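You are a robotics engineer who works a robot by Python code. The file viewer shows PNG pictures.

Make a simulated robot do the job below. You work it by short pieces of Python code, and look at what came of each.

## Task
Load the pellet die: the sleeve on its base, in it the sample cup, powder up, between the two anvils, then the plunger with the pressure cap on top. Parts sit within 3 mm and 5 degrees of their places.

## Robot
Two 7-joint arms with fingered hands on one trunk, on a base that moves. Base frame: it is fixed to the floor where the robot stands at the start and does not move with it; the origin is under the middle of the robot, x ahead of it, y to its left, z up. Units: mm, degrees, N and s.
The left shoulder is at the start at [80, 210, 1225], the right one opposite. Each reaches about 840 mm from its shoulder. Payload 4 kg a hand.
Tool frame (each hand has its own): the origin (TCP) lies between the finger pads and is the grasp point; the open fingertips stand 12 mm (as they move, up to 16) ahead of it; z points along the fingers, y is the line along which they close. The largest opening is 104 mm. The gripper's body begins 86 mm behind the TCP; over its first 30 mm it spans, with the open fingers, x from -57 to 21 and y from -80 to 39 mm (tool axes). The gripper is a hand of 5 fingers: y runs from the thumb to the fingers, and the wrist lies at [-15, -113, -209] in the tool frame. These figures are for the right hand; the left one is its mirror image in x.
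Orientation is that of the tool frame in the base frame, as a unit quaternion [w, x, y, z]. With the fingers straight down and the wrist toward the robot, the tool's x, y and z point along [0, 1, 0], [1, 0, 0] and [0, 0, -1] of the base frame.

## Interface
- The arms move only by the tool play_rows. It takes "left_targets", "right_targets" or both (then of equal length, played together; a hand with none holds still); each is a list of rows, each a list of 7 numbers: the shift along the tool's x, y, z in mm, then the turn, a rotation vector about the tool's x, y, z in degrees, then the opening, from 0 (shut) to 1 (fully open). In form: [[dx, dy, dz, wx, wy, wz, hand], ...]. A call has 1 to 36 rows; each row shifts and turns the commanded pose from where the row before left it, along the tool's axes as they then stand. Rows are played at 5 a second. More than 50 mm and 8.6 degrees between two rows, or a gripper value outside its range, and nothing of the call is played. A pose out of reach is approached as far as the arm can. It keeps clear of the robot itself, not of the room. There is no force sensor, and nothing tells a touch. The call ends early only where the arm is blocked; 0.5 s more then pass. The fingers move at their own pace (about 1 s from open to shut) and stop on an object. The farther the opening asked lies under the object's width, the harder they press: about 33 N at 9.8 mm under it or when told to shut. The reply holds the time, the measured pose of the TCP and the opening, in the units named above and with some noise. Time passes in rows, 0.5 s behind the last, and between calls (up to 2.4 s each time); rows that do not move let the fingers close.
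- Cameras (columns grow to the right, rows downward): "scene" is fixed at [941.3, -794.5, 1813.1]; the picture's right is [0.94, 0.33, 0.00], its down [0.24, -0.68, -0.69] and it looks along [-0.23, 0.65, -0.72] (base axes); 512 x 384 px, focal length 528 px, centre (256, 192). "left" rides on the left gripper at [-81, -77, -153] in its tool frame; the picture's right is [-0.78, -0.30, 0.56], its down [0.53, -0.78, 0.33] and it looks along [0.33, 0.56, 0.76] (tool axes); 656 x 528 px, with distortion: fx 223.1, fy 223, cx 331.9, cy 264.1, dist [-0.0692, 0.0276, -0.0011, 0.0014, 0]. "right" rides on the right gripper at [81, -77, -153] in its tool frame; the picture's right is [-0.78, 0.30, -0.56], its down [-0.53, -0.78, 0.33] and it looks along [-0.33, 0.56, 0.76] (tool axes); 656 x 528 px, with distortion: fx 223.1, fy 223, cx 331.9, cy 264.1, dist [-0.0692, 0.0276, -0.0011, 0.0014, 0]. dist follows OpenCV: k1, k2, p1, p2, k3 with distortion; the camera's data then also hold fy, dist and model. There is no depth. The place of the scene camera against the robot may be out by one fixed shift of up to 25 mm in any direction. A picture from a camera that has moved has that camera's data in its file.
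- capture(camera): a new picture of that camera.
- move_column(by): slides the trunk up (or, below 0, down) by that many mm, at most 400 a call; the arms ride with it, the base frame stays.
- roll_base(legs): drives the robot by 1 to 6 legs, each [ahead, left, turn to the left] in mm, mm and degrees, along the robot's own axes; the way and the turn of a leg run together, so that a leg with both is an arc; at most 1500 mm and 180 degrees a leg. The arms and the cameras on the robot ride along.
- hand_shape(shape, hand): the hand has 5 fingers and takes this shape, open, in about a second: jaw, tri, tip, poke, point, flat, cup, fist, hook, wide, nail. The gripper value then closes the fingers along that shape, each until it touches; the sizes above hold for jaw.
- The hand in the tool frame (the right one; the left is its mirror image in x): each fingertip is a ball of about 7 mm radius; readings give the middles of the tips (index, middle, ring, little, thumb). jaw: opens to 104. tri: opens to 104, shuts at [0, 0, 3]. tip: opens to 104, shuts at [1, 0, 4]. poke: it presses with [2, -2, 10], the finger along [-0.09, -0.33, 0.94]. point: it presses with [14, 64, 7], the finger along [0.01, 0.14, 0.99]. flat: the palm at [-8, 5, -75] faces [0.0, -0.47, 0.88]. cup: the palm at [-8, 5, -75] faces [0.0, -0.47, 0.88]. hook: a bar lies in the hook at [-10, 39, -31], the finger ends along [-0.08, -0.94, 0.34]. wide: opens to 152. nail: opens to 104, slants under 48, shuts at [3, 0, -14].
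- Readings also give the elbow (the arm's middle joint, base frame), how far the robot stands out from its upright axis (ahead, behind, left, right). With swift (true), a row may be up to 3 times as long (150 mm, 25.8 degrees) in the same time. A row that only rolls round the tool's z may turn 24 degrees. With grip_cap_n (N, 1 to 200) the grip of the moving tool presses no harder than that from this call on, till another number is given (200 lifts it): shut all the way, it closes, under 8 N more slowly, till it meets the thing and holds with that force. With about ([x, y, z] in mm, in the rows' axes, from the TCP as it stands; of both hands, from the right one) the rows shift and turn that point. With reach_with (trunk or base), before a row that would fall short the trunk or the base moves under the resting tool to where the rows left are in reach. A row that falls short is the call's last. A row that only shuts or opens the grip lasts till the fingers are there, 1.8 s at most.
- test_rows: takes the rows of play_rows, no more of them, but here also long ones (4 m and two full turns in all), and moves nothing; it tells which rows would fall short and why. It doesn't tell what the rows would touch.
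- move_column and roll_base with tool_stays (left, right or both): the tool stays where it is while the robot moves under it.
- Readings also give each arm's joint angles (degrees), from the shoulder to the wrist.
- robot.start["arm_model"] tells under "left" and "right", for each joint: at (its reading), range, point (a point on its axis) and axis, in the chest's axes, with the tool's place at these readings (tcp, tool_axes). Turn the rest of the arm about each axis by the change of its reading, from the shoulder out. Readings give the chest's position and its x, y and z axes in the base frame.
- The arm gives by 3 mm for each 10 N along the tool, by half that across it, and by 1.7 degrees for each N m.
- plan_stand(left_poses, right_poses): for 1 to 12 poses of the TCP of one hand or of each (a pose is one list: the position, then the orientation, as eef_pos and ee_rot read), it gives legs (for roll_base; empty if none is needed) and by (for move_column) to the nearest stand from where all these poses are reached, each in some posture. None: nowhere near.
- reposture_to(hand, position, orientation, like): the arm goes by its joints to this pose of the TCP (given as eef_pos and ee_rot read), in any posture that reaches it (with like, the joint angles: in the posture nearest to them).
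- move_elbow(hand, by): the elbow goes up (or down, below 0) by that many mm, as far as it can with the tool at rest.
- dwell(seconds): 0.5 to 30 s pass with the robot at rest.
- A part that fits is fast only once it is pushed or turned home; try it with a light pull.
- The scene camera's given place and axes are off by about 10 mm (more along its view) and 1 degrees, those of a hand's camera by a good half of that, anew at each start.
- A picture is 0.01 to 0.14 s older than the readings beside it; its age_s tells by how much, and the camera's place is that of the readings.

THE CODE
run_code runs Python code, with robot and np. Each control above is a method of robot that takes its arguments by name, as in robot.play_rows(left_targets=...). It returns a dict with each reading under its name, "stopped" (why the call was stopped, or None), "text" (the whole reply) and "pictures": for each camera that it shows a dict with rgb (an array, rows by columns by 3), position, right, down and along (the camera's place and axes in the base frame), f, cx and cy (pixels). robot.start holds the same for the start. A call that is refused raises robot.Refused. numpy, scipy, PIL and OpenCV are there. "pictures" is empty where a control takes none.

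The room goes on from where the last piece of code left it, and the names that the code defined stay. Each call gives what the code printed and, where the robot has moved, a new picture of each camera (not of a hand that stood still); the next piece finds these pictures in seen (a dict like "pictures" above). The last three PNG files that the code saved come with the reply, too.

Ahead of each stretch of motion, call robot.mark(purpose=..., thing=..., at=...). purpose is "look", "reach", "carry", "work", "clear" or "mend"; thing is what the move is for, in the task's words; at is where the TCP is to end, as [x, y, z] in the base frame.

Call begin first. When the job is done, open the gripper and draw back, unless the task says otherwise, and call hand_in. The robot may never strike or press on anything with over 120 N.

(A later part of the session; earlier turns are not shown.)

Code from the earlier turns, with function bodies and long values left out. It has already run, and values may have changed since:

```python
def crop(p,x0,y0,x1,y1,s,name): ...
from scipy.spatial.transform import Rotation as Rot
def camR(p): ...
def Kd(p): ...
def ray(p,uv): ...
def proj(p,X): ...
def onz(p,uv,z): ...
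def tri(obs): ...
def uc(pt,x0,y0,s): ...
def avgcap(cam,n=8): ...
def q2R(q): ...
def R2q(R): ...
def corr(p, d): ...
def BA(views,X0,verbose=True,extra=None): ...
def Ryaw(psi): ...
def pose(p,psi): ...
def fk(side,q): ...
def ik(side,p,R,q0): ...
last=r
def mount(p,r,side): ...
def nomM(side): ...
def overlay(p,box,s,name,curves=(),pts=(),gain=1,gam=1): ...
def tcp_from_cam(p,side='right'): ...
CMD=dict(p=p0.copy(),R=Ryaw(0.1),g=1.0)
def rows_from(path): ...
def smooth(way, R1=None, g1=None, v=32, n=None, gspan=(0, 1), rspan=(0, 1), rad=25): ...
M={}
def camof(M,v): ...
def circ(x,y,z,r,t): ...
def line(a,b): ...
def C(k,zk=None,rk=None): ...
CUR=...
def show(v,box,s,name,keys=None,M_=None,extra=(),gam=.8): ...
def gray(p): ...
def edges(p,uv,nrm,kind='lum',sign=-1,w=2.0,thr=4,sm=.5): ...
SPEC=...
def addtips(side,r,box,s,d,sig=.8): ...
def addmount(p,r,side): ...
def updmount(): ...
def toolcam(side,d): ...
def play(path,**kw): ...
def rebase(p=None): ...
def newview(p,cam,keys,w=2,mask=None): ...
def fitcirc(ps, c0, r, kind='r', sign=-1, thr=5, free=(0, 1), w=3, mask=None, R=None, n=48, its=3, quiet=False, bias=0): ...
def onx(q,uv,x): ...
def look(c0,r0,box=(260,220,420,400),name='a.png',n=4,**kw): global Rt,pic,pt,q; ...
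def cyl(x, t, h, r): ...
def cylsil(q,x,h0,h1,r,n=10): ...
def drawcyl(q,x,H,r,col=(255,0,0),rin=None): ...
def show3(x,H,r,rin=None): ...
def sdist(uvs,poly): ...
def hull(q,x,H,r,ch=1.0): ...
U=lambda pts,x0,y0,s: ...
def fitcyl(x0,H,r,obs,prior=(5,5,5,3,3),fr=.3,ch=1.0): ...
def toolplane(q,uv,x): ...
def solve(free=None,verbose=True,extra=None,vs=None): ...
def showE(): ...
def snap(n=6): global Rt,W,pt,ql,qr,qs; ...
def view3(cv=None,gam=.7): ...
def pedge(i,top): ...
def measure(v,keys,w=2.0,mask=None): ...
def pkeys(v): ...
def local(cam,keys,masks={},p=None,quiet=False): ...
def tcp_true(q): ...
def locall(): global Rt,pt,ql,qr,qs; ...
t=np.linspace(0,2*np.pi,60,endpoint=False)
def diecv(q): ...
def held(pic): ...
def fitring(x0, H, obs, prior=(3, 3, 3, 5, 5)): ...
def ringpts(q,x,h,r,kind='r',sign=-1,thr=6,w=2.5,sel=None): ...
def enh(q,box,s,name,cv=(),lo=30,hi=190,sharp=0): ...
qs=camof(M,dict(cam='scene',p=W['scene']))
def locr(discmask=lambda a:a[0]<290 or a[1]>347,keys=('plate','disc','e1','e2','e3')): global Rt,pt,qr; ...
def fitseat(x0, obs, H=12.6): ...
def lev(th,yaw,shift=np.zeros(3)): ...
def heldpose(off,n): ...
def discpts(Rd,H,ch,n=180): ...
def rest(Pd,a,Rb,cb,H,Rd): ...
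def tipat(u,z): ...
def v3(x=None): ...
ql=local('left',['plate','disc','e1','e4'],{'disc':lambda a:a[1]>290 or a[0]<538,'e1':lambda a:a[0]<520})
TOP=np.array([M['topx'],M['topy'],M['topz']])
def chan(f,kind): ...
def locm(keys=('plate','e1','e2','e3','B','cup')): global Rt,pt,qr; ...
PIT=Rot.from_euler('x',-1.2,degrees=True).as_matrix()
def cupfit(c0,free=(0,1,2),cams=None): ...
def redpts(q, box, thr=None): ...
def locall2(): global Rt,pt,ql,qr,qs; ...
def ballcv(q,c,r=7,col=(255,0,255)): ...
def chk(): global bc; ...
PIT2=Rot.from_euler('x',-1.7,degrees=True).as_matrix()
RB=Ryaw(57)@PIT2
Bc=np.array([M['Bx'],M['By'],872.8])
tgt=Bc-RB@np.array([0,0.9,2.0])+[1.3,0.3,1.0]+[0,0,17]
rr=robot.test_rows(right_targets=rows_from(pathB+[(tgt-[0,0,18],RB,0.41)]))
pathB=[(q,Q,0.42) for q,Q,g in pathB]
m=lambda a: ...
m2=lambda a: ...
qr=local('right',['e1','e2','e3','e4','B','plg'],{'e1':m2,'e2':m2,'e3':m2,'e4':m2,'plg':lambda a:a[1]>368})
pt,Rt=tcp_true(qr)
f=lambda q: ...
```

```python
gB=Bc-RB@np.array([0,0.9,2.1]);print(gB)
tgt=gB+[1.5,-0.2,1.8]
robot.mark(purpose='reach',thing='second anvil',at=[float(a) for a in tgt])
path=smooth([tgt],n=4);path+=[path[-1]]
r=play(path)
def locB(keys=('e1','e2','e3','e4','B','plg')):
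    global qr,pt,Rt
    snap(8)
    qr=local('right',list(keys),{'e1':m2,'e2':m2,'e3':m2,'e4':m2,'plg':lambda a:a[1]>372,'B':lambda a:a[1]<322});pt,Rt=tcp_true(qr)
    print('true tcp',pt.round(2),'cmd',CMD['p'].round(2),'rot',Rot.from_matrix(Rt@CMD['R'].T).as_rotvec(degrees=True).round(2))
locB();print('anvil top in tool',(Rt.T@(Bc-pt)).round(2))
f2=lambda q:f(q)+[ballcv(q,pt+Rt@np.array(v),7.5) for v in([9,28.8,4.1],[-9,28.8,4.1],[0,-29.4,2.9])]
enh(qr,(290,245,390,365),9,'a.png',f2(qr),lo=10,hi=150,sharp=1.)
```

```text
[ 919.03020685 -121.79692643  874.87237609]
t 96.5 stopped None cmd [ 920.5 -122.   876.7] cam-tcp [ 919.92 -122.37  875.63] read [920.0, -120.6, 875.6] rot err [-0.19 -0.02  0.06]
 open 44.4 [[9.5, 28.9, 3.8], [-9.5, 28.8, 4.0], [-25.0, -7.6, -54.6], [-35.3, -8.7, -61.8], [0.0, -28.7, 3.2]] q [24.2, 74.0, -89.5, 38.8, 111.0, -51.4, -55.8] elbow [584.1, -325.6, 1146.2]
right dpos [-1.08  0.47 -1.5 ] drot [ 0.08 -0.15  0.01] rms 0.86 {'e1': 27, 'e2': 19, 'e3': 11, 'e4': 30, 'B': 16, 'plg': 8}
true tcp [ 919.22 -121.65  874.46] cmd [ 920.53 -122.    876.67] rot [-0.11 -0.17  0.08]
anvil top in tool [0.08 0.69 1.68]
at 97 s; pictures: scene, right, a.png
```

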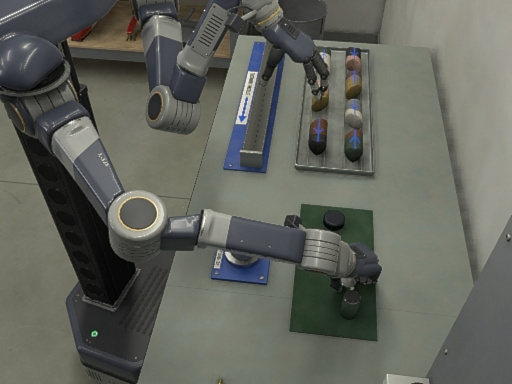

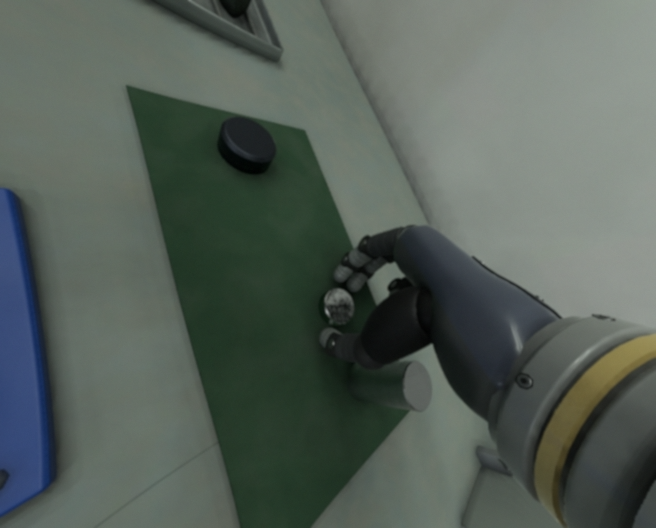

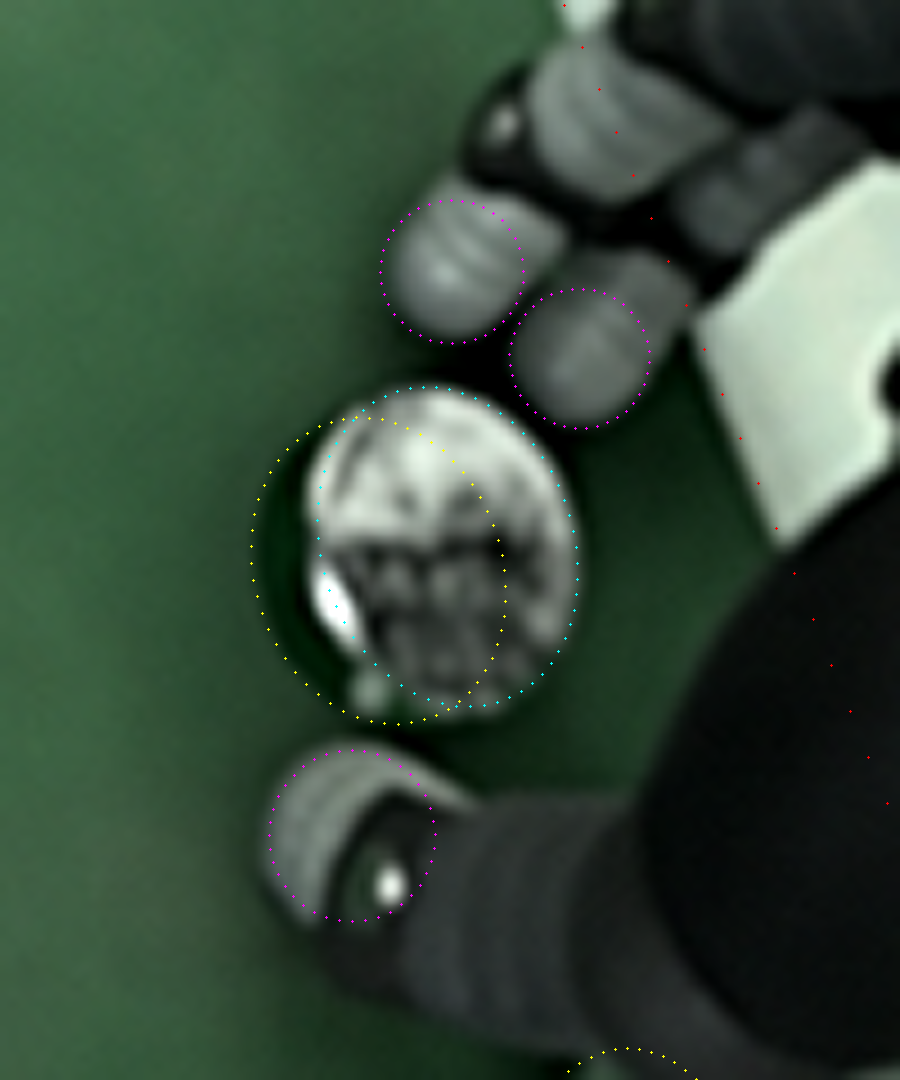

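```python
robot.mark(purpose='reach',thing='second anvil',at=[float(a) for a in CMD['p']])
p1=CMD['p']+[0,0,0.3]
r=play([(p1,CMD['R'],0.30),(p1,CMD['R'],0.19),(p1,CMD['R'],0.19)],grip_cap_n=6)
locB(('e1','e2','e3','e4','plg'));print('anvil top in tool',(Rt.T@(Bc-pt)).round(2))
f2=lambda q:f(q)+[ballcv(q,pt+Rt@np.array(last['right_fingertips'][i]),7.5) for i in(0,1,4)]
enh(qr,(290,245,390,365),9,'a.png',f2(qr),lo=10,hi=150,sharp=1.)
picB0=dict(qr)
```

```text
t 98.6 stopped None cmd [ 920.5 -122.   877. ] cam-tcp [ 919.94 -122.35  875.63] read [920.0, -120.6, 875.6] rot err [-0.22 -0.03  0.05]
 open 29.6 [[7.5, 19.8, 3.5], [-8.7, 20.5, 4.0], [-25.1, -6.7, -61.0], [-36.3, -8.0, -66.8], [-0.4, -21.8, 2.2]] q [24.2, 74.0, -89.5, 38.8, 111.0, -51.4, -55.7] elbow [585.8, -326.6, 1144.5]
right dpos [-0.98  0.44 -1.59] drot [ 0.08 -0.13  0.01] rms 0.61 {'e1': 27, 'e2': 19, 'e3': 11, 'e4': 30, 'plg': 7}
true tcp [ 919.29 -121.67  874.33] cmd [ 920.53 -122.    876.97] rot [-0.13 -0.15  0.06]
anvil top in tool [0.15 0.67 1.55]
at 99 s; pictures: scene, right, a.png
```

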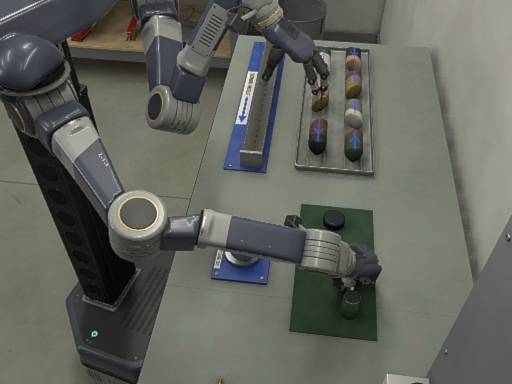

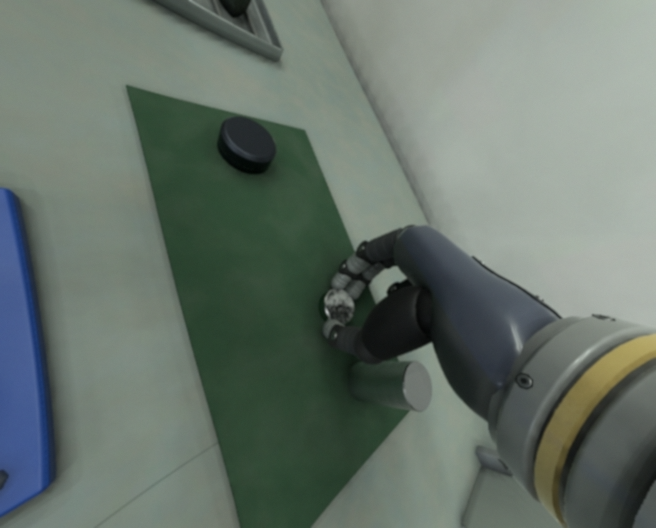

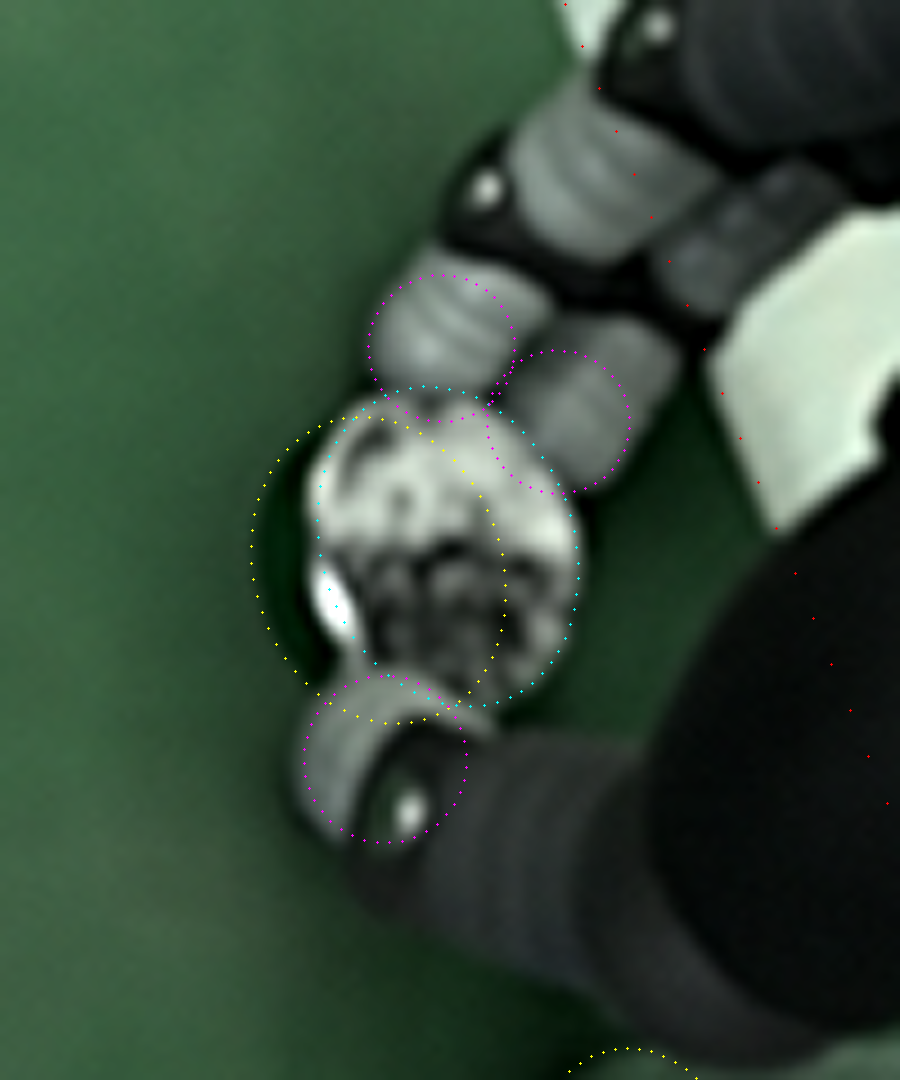

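```python
tgt=CMD['p']+[0,0,20]
robot.mark(purpose='carry',thing='second anvil',at=[688.0,-126.8,955.0])
path=[(CMD['p'].copy(),CMD['R'],0.19)]+smooth([tgt],n=4)
r=play(path)
locB(('e1','e2','e3','e4','plg'))
Bt=np.array([0.15,0.67,1.55])
def xheld(Bt,H,R0):
    # part held as it stood when gripped with hand orientation R0
    n=Rt@R0.T@np.array([0,0,1.]);top=pt+Rt@Bt;ft=top-H*n
    return np.r_[ft,-np.degrees(np.arcsin(n[1])),np.degrees(np.arcsin(n[0]))]
RB0=Rot.from_rotvec(np.radians([-0.13,-0.15,0.06])).as_matrix()@RB
xb=xheld(Bt,12.2,RB0)
enh(qr,(300,265,380,345),12,'a.png',drawcyl(qr,xb,12.2,15.8),lo=10,hi=150,sharp=1.)
enh(held(picB0),(300,265,380,345),12,'b.png',drawcyl(qr,xb,12.2,15.8),lo=10,hi=150,sharp=1.)
```

```text
t 100.5 stopped None cmd [ 920.5 -122.   897. ] cam-tcp [ 920.33 -123.09  896.13] read [920.1, -121.8, 897.2] rot err [-0.27 -0.1   0.1 ]
 open 26.6 [[7.3, 19.4, 3.2], [-8.2, 19.3, 4.9], [-25.1, -5.0, -65.6], [-36.2, -6.5, -69.8], [0.9, -21.3, 3.4]] q [25.4, 75.9, -89.2, 41.4, 110.1, -52.6, -53.1] elbow [583.6, -332.9, 1151.9]
right dpos [-1.9   1.77 -0.95] drot [-0.03 -0.13 -0.04] rms 0.75 {'e1': 28, 'e2': 20, 'e3': 13, 'e4': 30, 'plg': 9}
true tcp [ 918.79 -121.52  895.45] cmd [ 920.53 -122.    896.97] rot [-0.3  -0.24  0.05]
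at 101 s; pictures: scene, right, a.png, b.png
```

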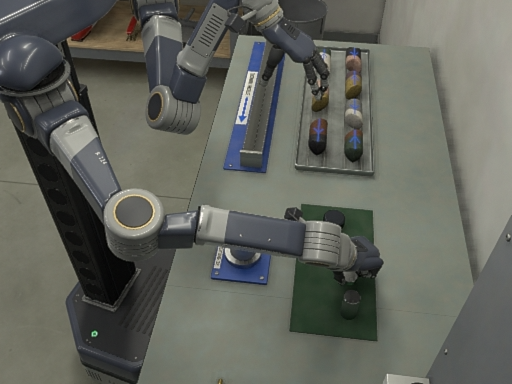

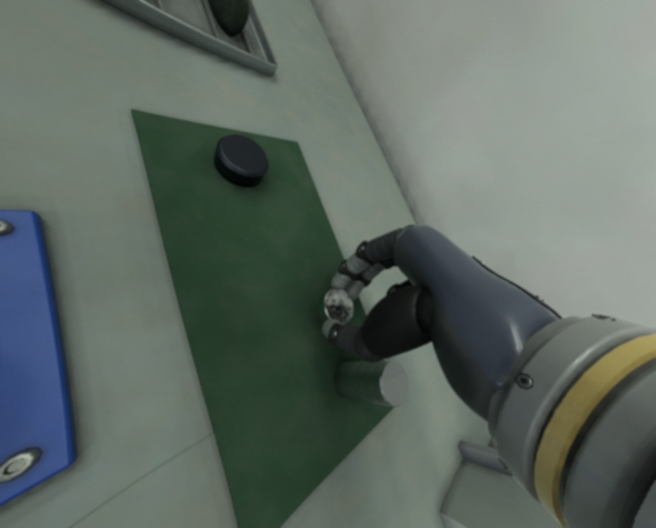

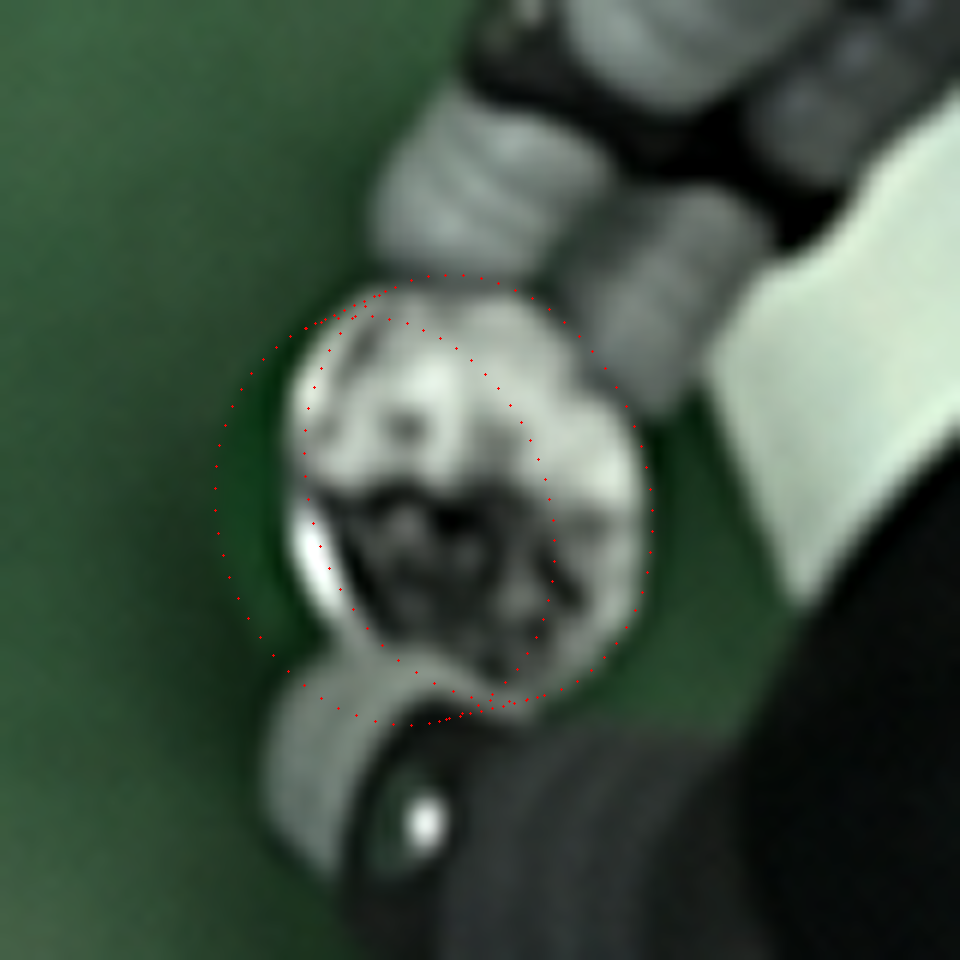

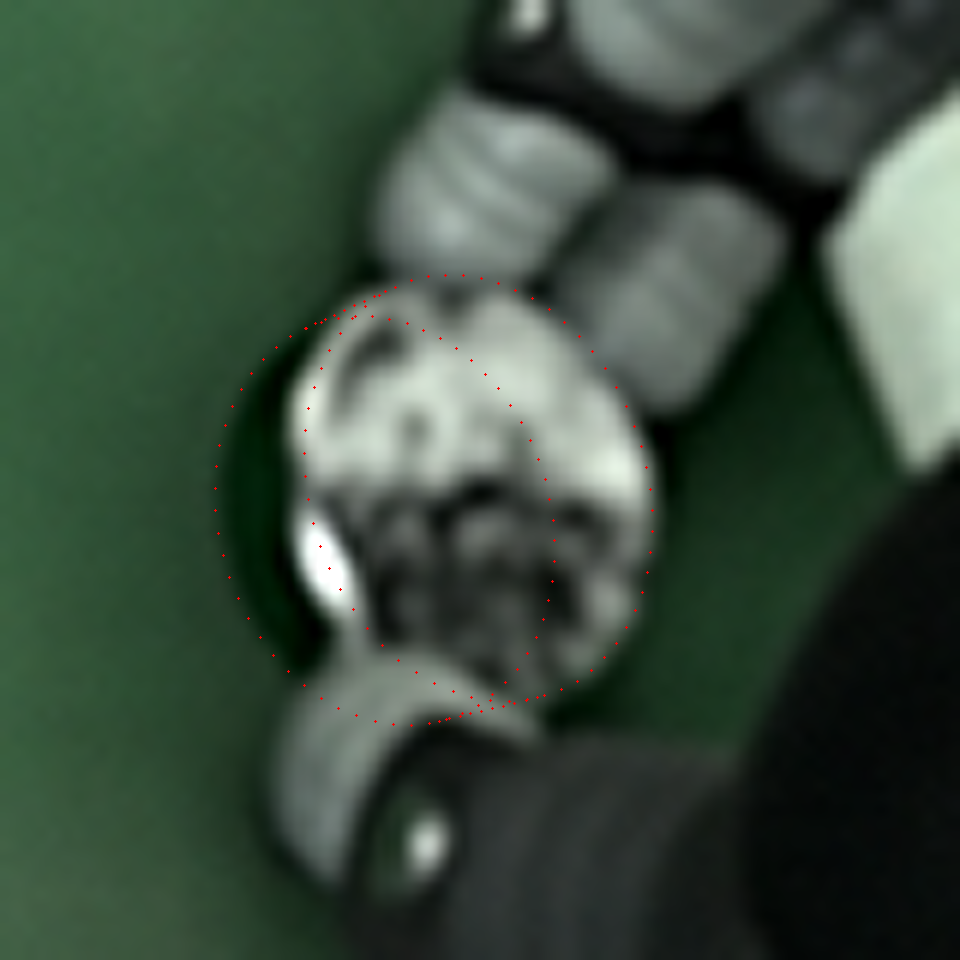

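```python
RD=Ryaw(20)@PIT2
footB=np.array([0.15,1.05,14.8])
tgt=TOP+[0,0,5.0]-RD@footB-np.array([-0.8,0.1,0.0]);print(tgt)
robot.mark(purpose='carry',thing='second anvil',at=[float(a) for a in tgt-[0,0,8]])
path=smooth([CMD['p']+[-25,0,45],tgt+[45,0,22],tgt+[0,0,12],tgt],R1=RD,v=26,rad=40,rspan=(0.05,.85))
path+=[path[-1]]
for q,Q,g in path: print(q.round(1),np.degrees(np.arctan2(Q[1,1],Q[0,1])).round(1))
r=play(path)
snap(8);locall()
Bt=np.array([0.15,0.67,2.5]);xb=xheld(Bt,12.2,RB0);print((xb[:3]-TOP).round(2),xb[3:].round(2))
def v3b(x,H=12.2,r=15.8):
    f=lambda q:diecv(q)+drawcyl(q,x,H,r)
    enh(qr,(295,262,375,342),12,'a.png',f(qr),lo=15,hi=170,sharp=1.2);enh(ql,(550,232,620,290),17,'b.png',f(ql),lo=15,hi=190,sharp=.5);enh(qs,(222,208,266,252),20,'c.png',f(qs),lo=10,hi=200)
v3b(xb)
```

```text
[ 686.65584123 -127.94863325  957.14862875]
[ 919.1 -122.   899.6] 57.0
[ 914.9 -122.   907.1] 56.1
[ 908.4 -122.   918.8] 54.1
[ 897.6 -122.1  932.2] 51.2
[ 880.4 -122.6  943. ] 47.7
[ 858.8 -123.3  950.3] 43.6
[ 835.  -124.2  955.7] 39.4
[ 810.5 -125.1  961.3] 35.0
[ 785.9 -126.   966.8] 30.9
[ 762.1 -126.8  972.1] 27.1
[ 739.5 -127.5  975.4] 24.0
[ 719.1 -127.9  975.6] 21.6
[ 702.2 -127.9  972.4] 20.2
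[ 689.8 -127.9  967.5] 20.0
[ 686.7 -127.9  960.2] 20.0
[ 686.7 -127.9  957.1] 20.0
[ 686.7 -127.9  957.1] 20.0
t 104.0 stopped None cmd [ 686.7 -127.9  957.1] cam-tcp [ 686.91 -127.17  956.28] read [684.5, -127.1, 957.1] rot err [-0.21 -0.09 -0.12]
 open 27.4 [[7.3, 19.4, 3.2], [-8.2, 19.3, 4.9], [-25.8, -4.1, -64.3], [-37.0, -5.2, -71.1], [0.2, -20.9, 2.9]] q [56.8, 94.2, -108.3, 122.9, 46.8, -49.9, 64.8] elbow [478.0, -450.1, 1252.0]
right dpos [-1.01  0.    1.24] drot [ 0.02  0.24 -0.01] rms 0.46 {'ep00': 16, 'ep10': 16, 'ep21': 8, 'ep31': 8, 'disc': 19, 'e1': 15, 'e3': 20, 'e4': 30}
left dpos [-0.4  -0.43 -0.56] drot [-0.01  0.05 -0.06] rms 0.48 {'ep00': 16, 'ep11': 12, 'ep21': 4, 'ep31': 11, 'disc': 18, 'e1': 20, 'e4': 30}
scene dpos [ 0. -0.  0.] drot [-0.  0.  0.] rms 0.49 {'ep01': 5, 'ep11': 5, 'ep20': 16, 'ep30': 16, 'disc': 9, 'e1': 30, 'e2': 30, 'e3': 30, 'e4': 30}
true tcp [ 685.26 -127.12  957.04] cmd [ 686.66 -127.95  957.15] rot [-0.19  0.16 -0.12]
[-1.35  0.47  4.97] [0.01 0.2 ]
at 104 s; pictures: scene, right, a.png, b.png, c.png
```

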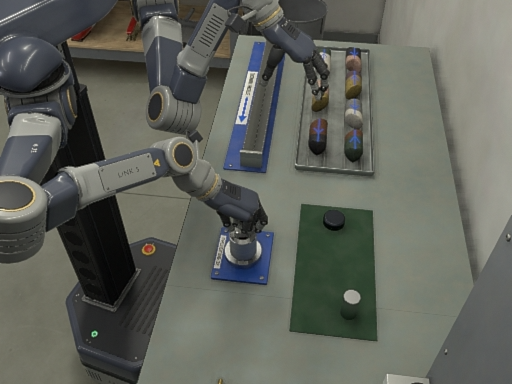

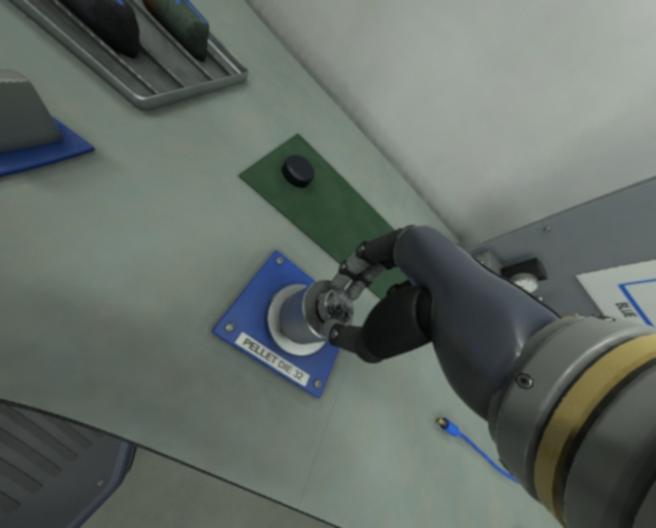

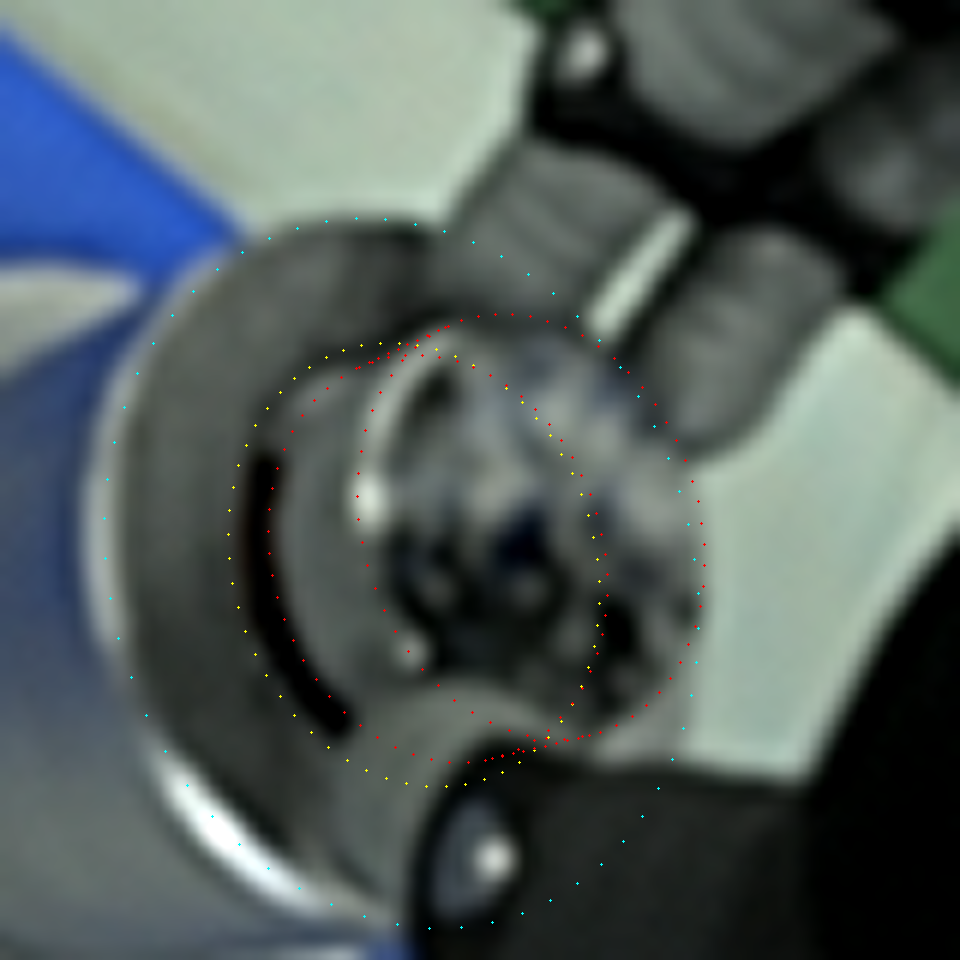

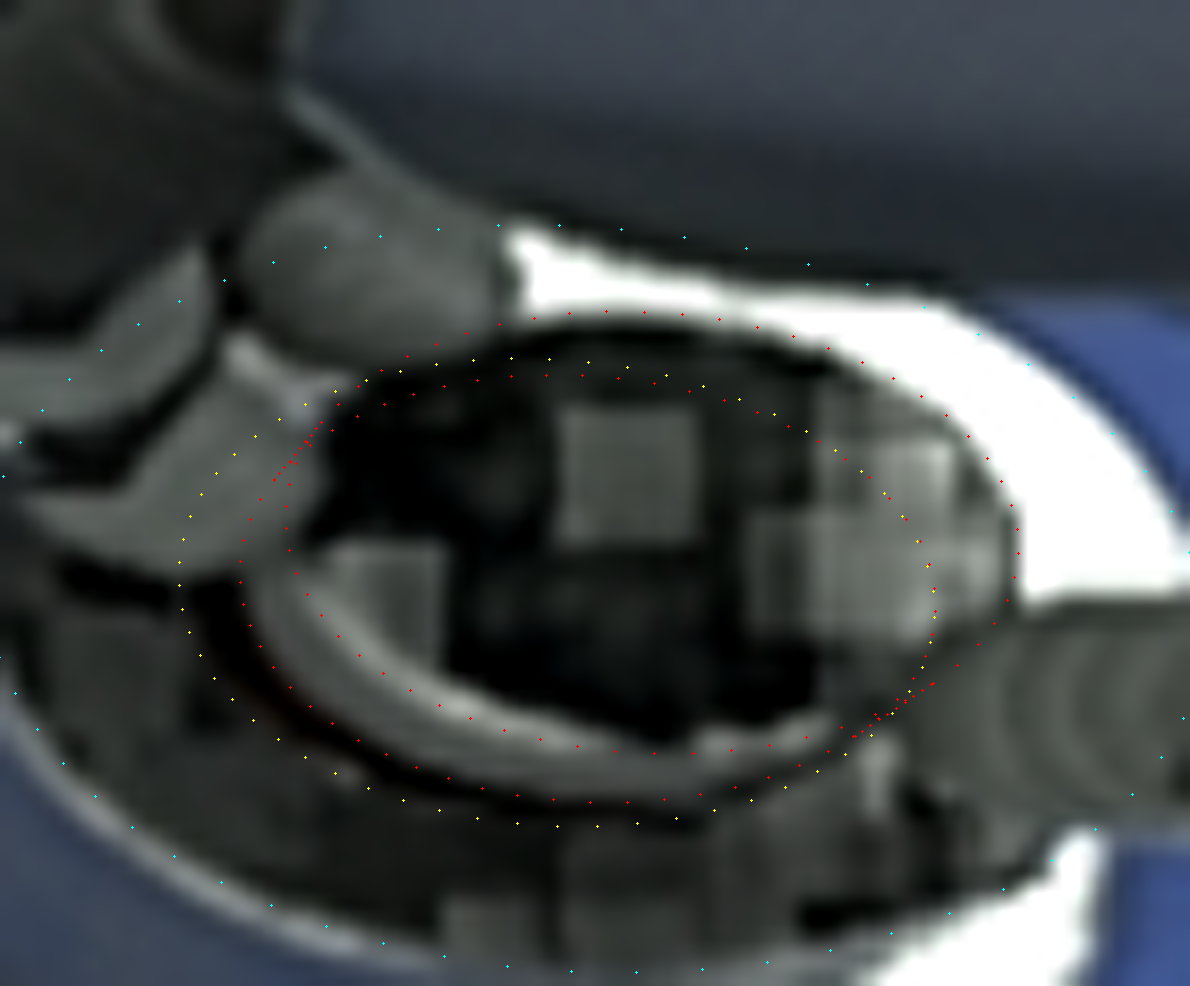

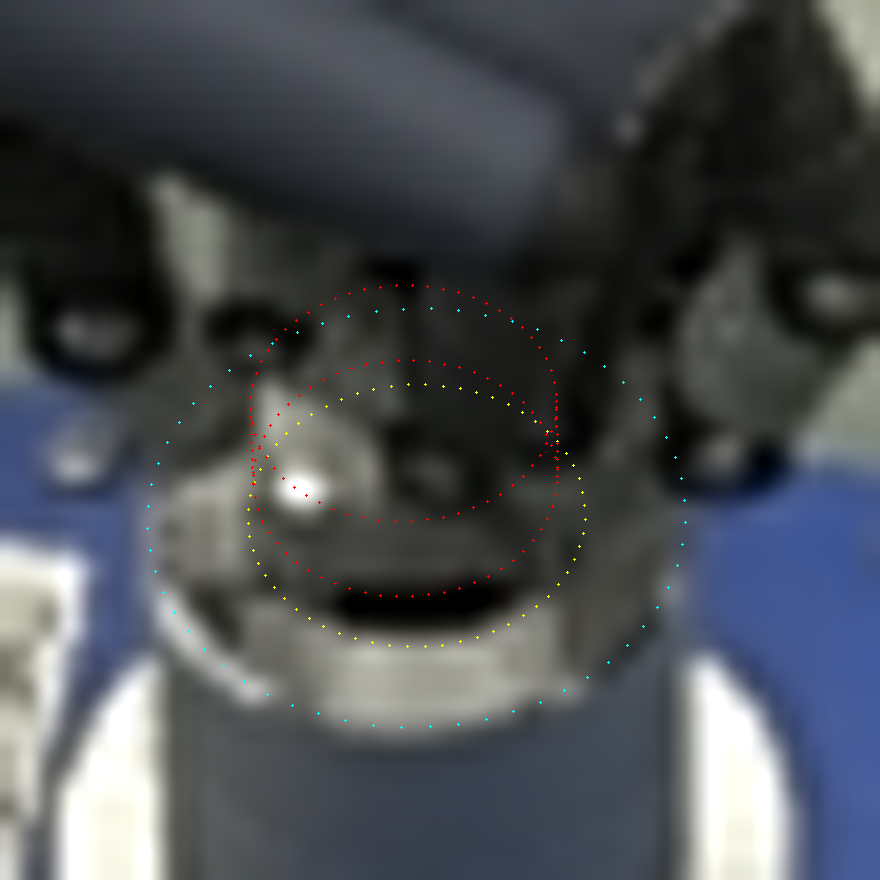

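```python
def angsel(q,x,h,r,a0,a1):
    tt=np.radians(np.linspace(a0,a1,60));uv=proj(q,cyl(x,tt,h,r))
    return lambda p:np.linalg.norm(uv-p,axis=1).min()<2.0 and 1<np.linalg.norm(uv-p,axis=1).argmin()<58
def anvilfit(x,H=12.2,rf=15.35,rt=15.5,show=True):
    obs=[]
    for q,(a0,a1) in((qr,(105,185)),(ql,(25,135)),(qs,(-115,-35))):
        p=ringpts(q,x,0,rf,'lum',-1,3,2.0,angsel(q,x,0,rf,a0,a1))
        if len(p):obs.append((q,p,rf,0,.35))
    p=ringpts(ql,x,H,rt,'lum',1,15,2.0,angsel(ql,x,H,rt,205,300));obs.append((ql,p,rt,H,.35))
    p=ringpts(qr,x,H,rt,'lum',1,6,2.0,angsel(qr,x,H,rt,-45,-15))
    if len(p):obs.append((qr,p,rt,H,.5))
    print([len(o[1]) for o in obs])
    y=fitring(x,H,obs,prior=(2,2,1.0,1.0,1.0))
    if show:
        f=lambda q:diecv(q)+[(proj(q,cyl(y,t,0,rf)),(255,0,0)),(proj(q,cyl(y,t,H,rt)),(255,0,0))]+[(o[1],(0,255,0)) for o in obs if o[0] is q]
        enh(qr,(295,262,375,342),12,'a.png',f(qr),lo=15,hi=170,sharp=1.2);enh(ql,(550,232,620,290),17,'b.png',f(ql),lo=15,hi=190,sharp=.5);enh(qs,(222,208,266,252),20,'c.png',f(qs),lo=10,hi=200)
    return y
y=anvilfit(xb)
def mouthfit():
    x=np.r_[TOP,0,0];obs=[]
    for q,(a0,a1) in((qr,(105,185)),(ql,(25,100)),(qs,(-115,-35))):
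        p=ringpts(q,x,0,17.2,'lum',1,3,2.0,angsel(q,x,0,17.2,a0,a1))
        if len(p):obs.append((q,p,17.2,0,.35))
    print([len(o[1]) for o in obs]);return fitring(x,0,obs,prior=(2,2,.05,.01,.01))
mouthfit();
```

```text
[10, 11, 11, 11, 2]
fit [ 6.8569e+02 -1.2676e+02  9.4272e+02  5.6000e-01 -5.9000e-01] sd [0.23 0.19 0.23 1.11 1.28] rms 0.65 | tool [ 0.22  0.16 14.33] | off bore [-1.51  0.44  5.33]
[10, 8, 11]
fit [ 687.59 -127.65  937.43   -0.      0.  ] sd [0.18 0.13 0.07 0.01 0.01] rms 1.03 | tool [-1.25  1.51 19.66] | off bore [ 0.39 -0.45  0.04]
at 104 s; pictures: a.png, b.png, c.png
```

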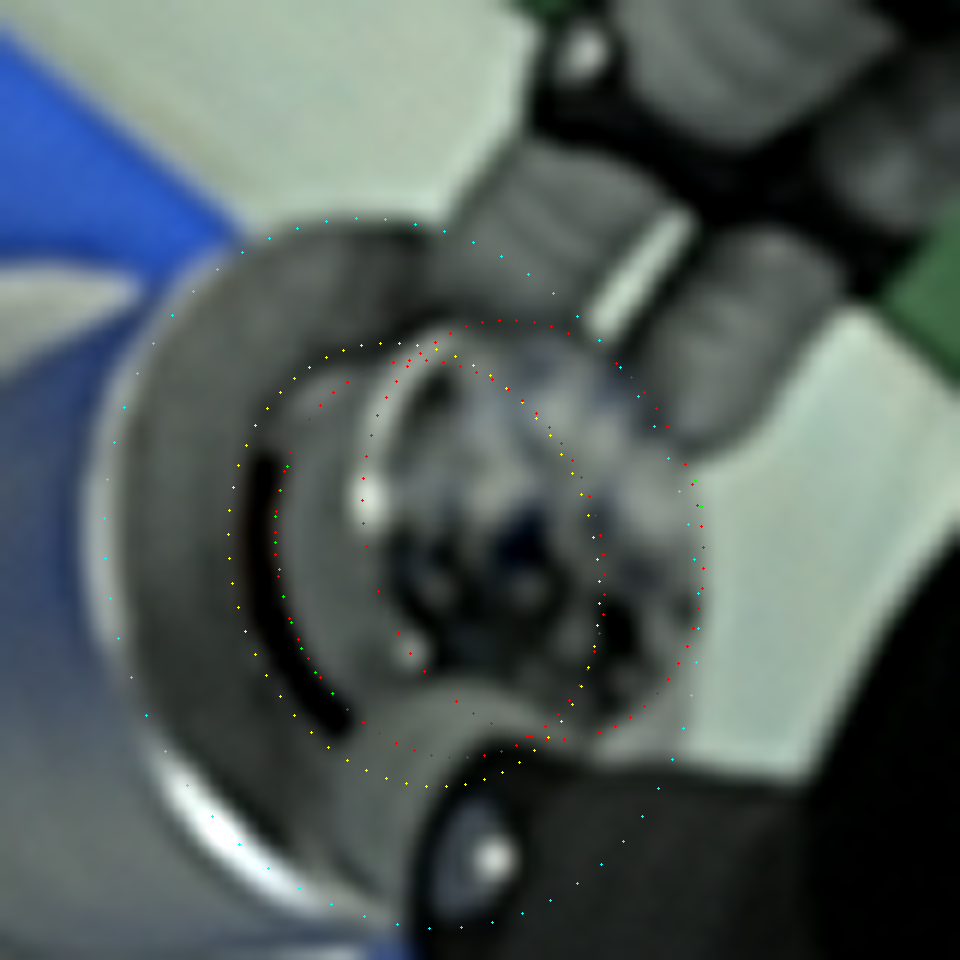

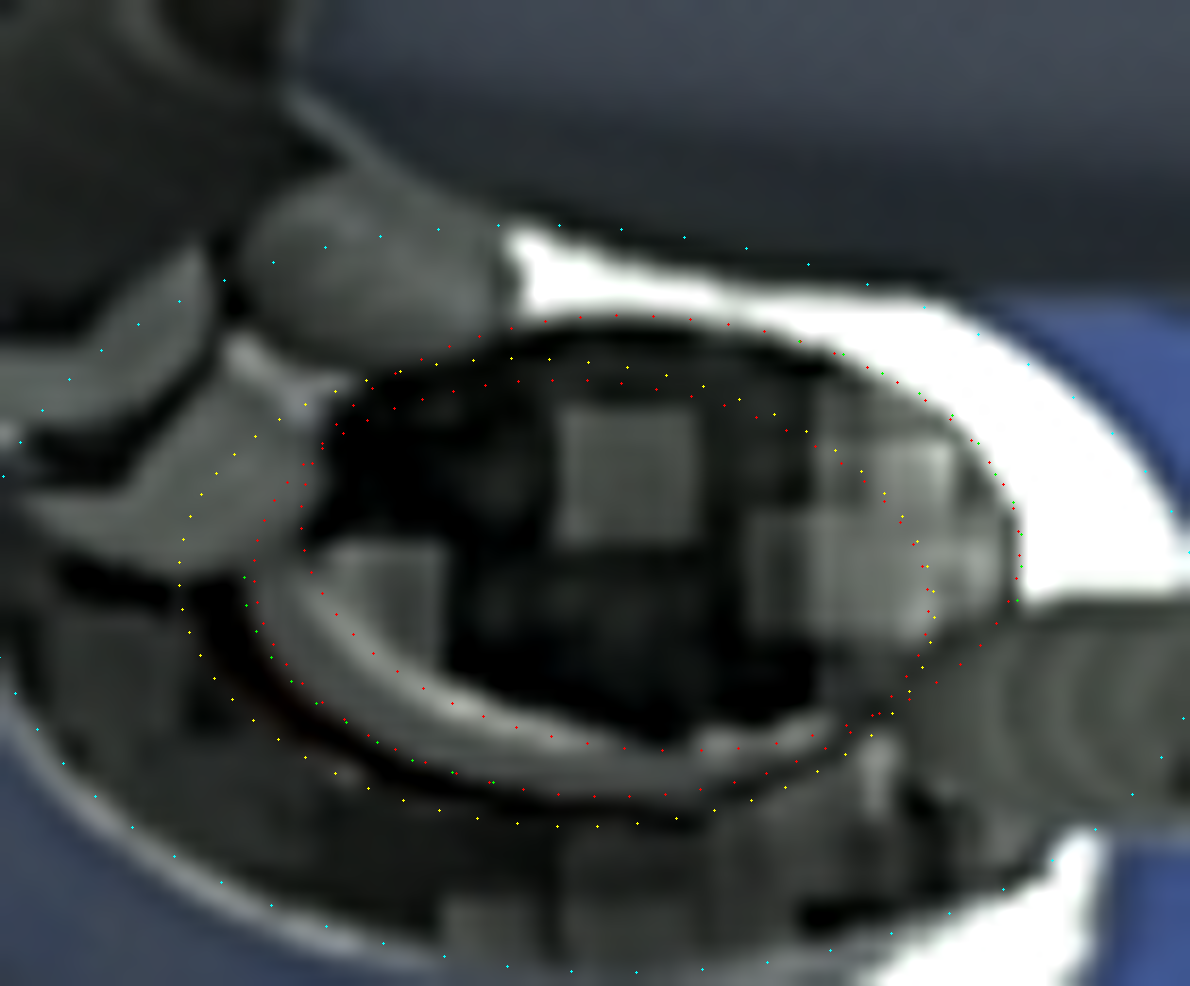

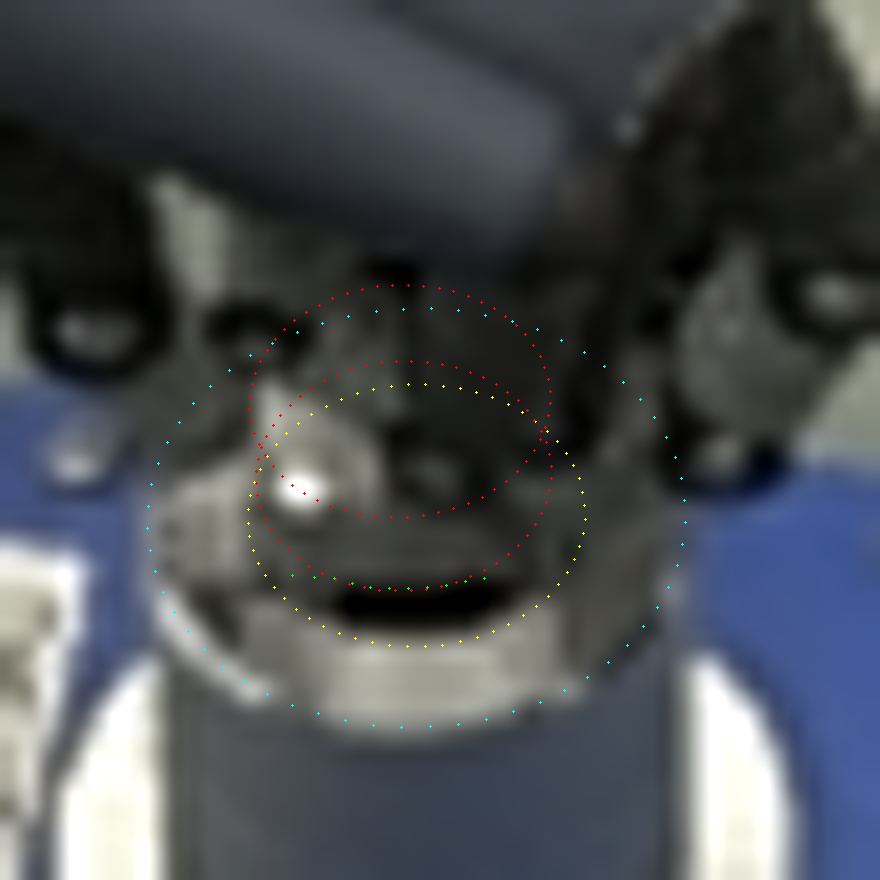

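```python
footB=Rt.T@(y[:3]-pt);tiltB=y[3:].copy()
tgt=CMD['p']+[1.35,-0.6,-3.3]
robot.mark(purpose='carry',thing='second anvil',at=[float(a) for a in tgt])
path=smooth([tgt],n=3);path+=[path[-1]]
r=play(path)
snap(8);locall();x0=np.r_[pt+Rt@footB,0.3,-0.2];print('by hand',(x0[:3]-TOP).round(2));y=anvilfit(x0)
```

```text
t 104.9 stopped None cmd [ 688.  -128.5  953.8] cam-tcp [ 687.21 -129.88  954.68] read [687.3, -127.9, 955.5] rot err [-0.33  0.09 -0.15]
 open 27.4 [[7.3, 19.4, 3.2], [-8.2, 19.3, 4.9], [-25.8, -4.1, -64.3], [-37.0, -5.2, -71.1], [0.2, -20.9, 2.9]] q [56.8, 93.8, -108.6, 122.5, 46.5, -49.7, 64.6] elbow [478.5, -452.3, 1251.6]
right dpos [-0.3   1.64  0.37] drot [0.09 0.12 0.03] rms 0.45 {'ep00': 16, 'ep10': 16, 'ep21': 9, 'ep31': 8, 'disc': 20, 'e1': 15, 'e3': 20, 'e4': 30}
left dpos [-0.39 -0.56 -0.57] drot [-0.01  0.05 -0.06] rms 0.37 {'ep00': 16, 'ep11': 12, 'ep21': 4, 'ep31': 11, 'disc': 18, 'e1': 20, 'e4': 30}
scene dpos [ 0. -0.  0.] drot [-0.  0.  0.] rms 0.46 {'ep01': 4, 'ep11': 5, 'ep20': 16, 'ep30': 16, 'disc': 10, 'e1': 30, 'e2': 30, 'e3': 30, 'e4': 30}
true tcp [ 686.62 -127.94  954.72] cmd [ 688.01 -128.55  953.85] rot [-0.25  0.21 -0.12]
by hand [-0.16 -0.4   3.01]
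[10, 11, 10, 11, 2]
fit [ 6.8680e+02 -1.2724e+02  9.4122e+02  3.7000e-01 -6.3000e-01] sd [0.19 0.17 0.22 0.93 1.04] rms 0.5 | tool [ 0.64  0.07 13.51] | off bore [-0.4  -0.04  3.83]
at 105 s; pictures: scene, a.png, b.png, c.png
```

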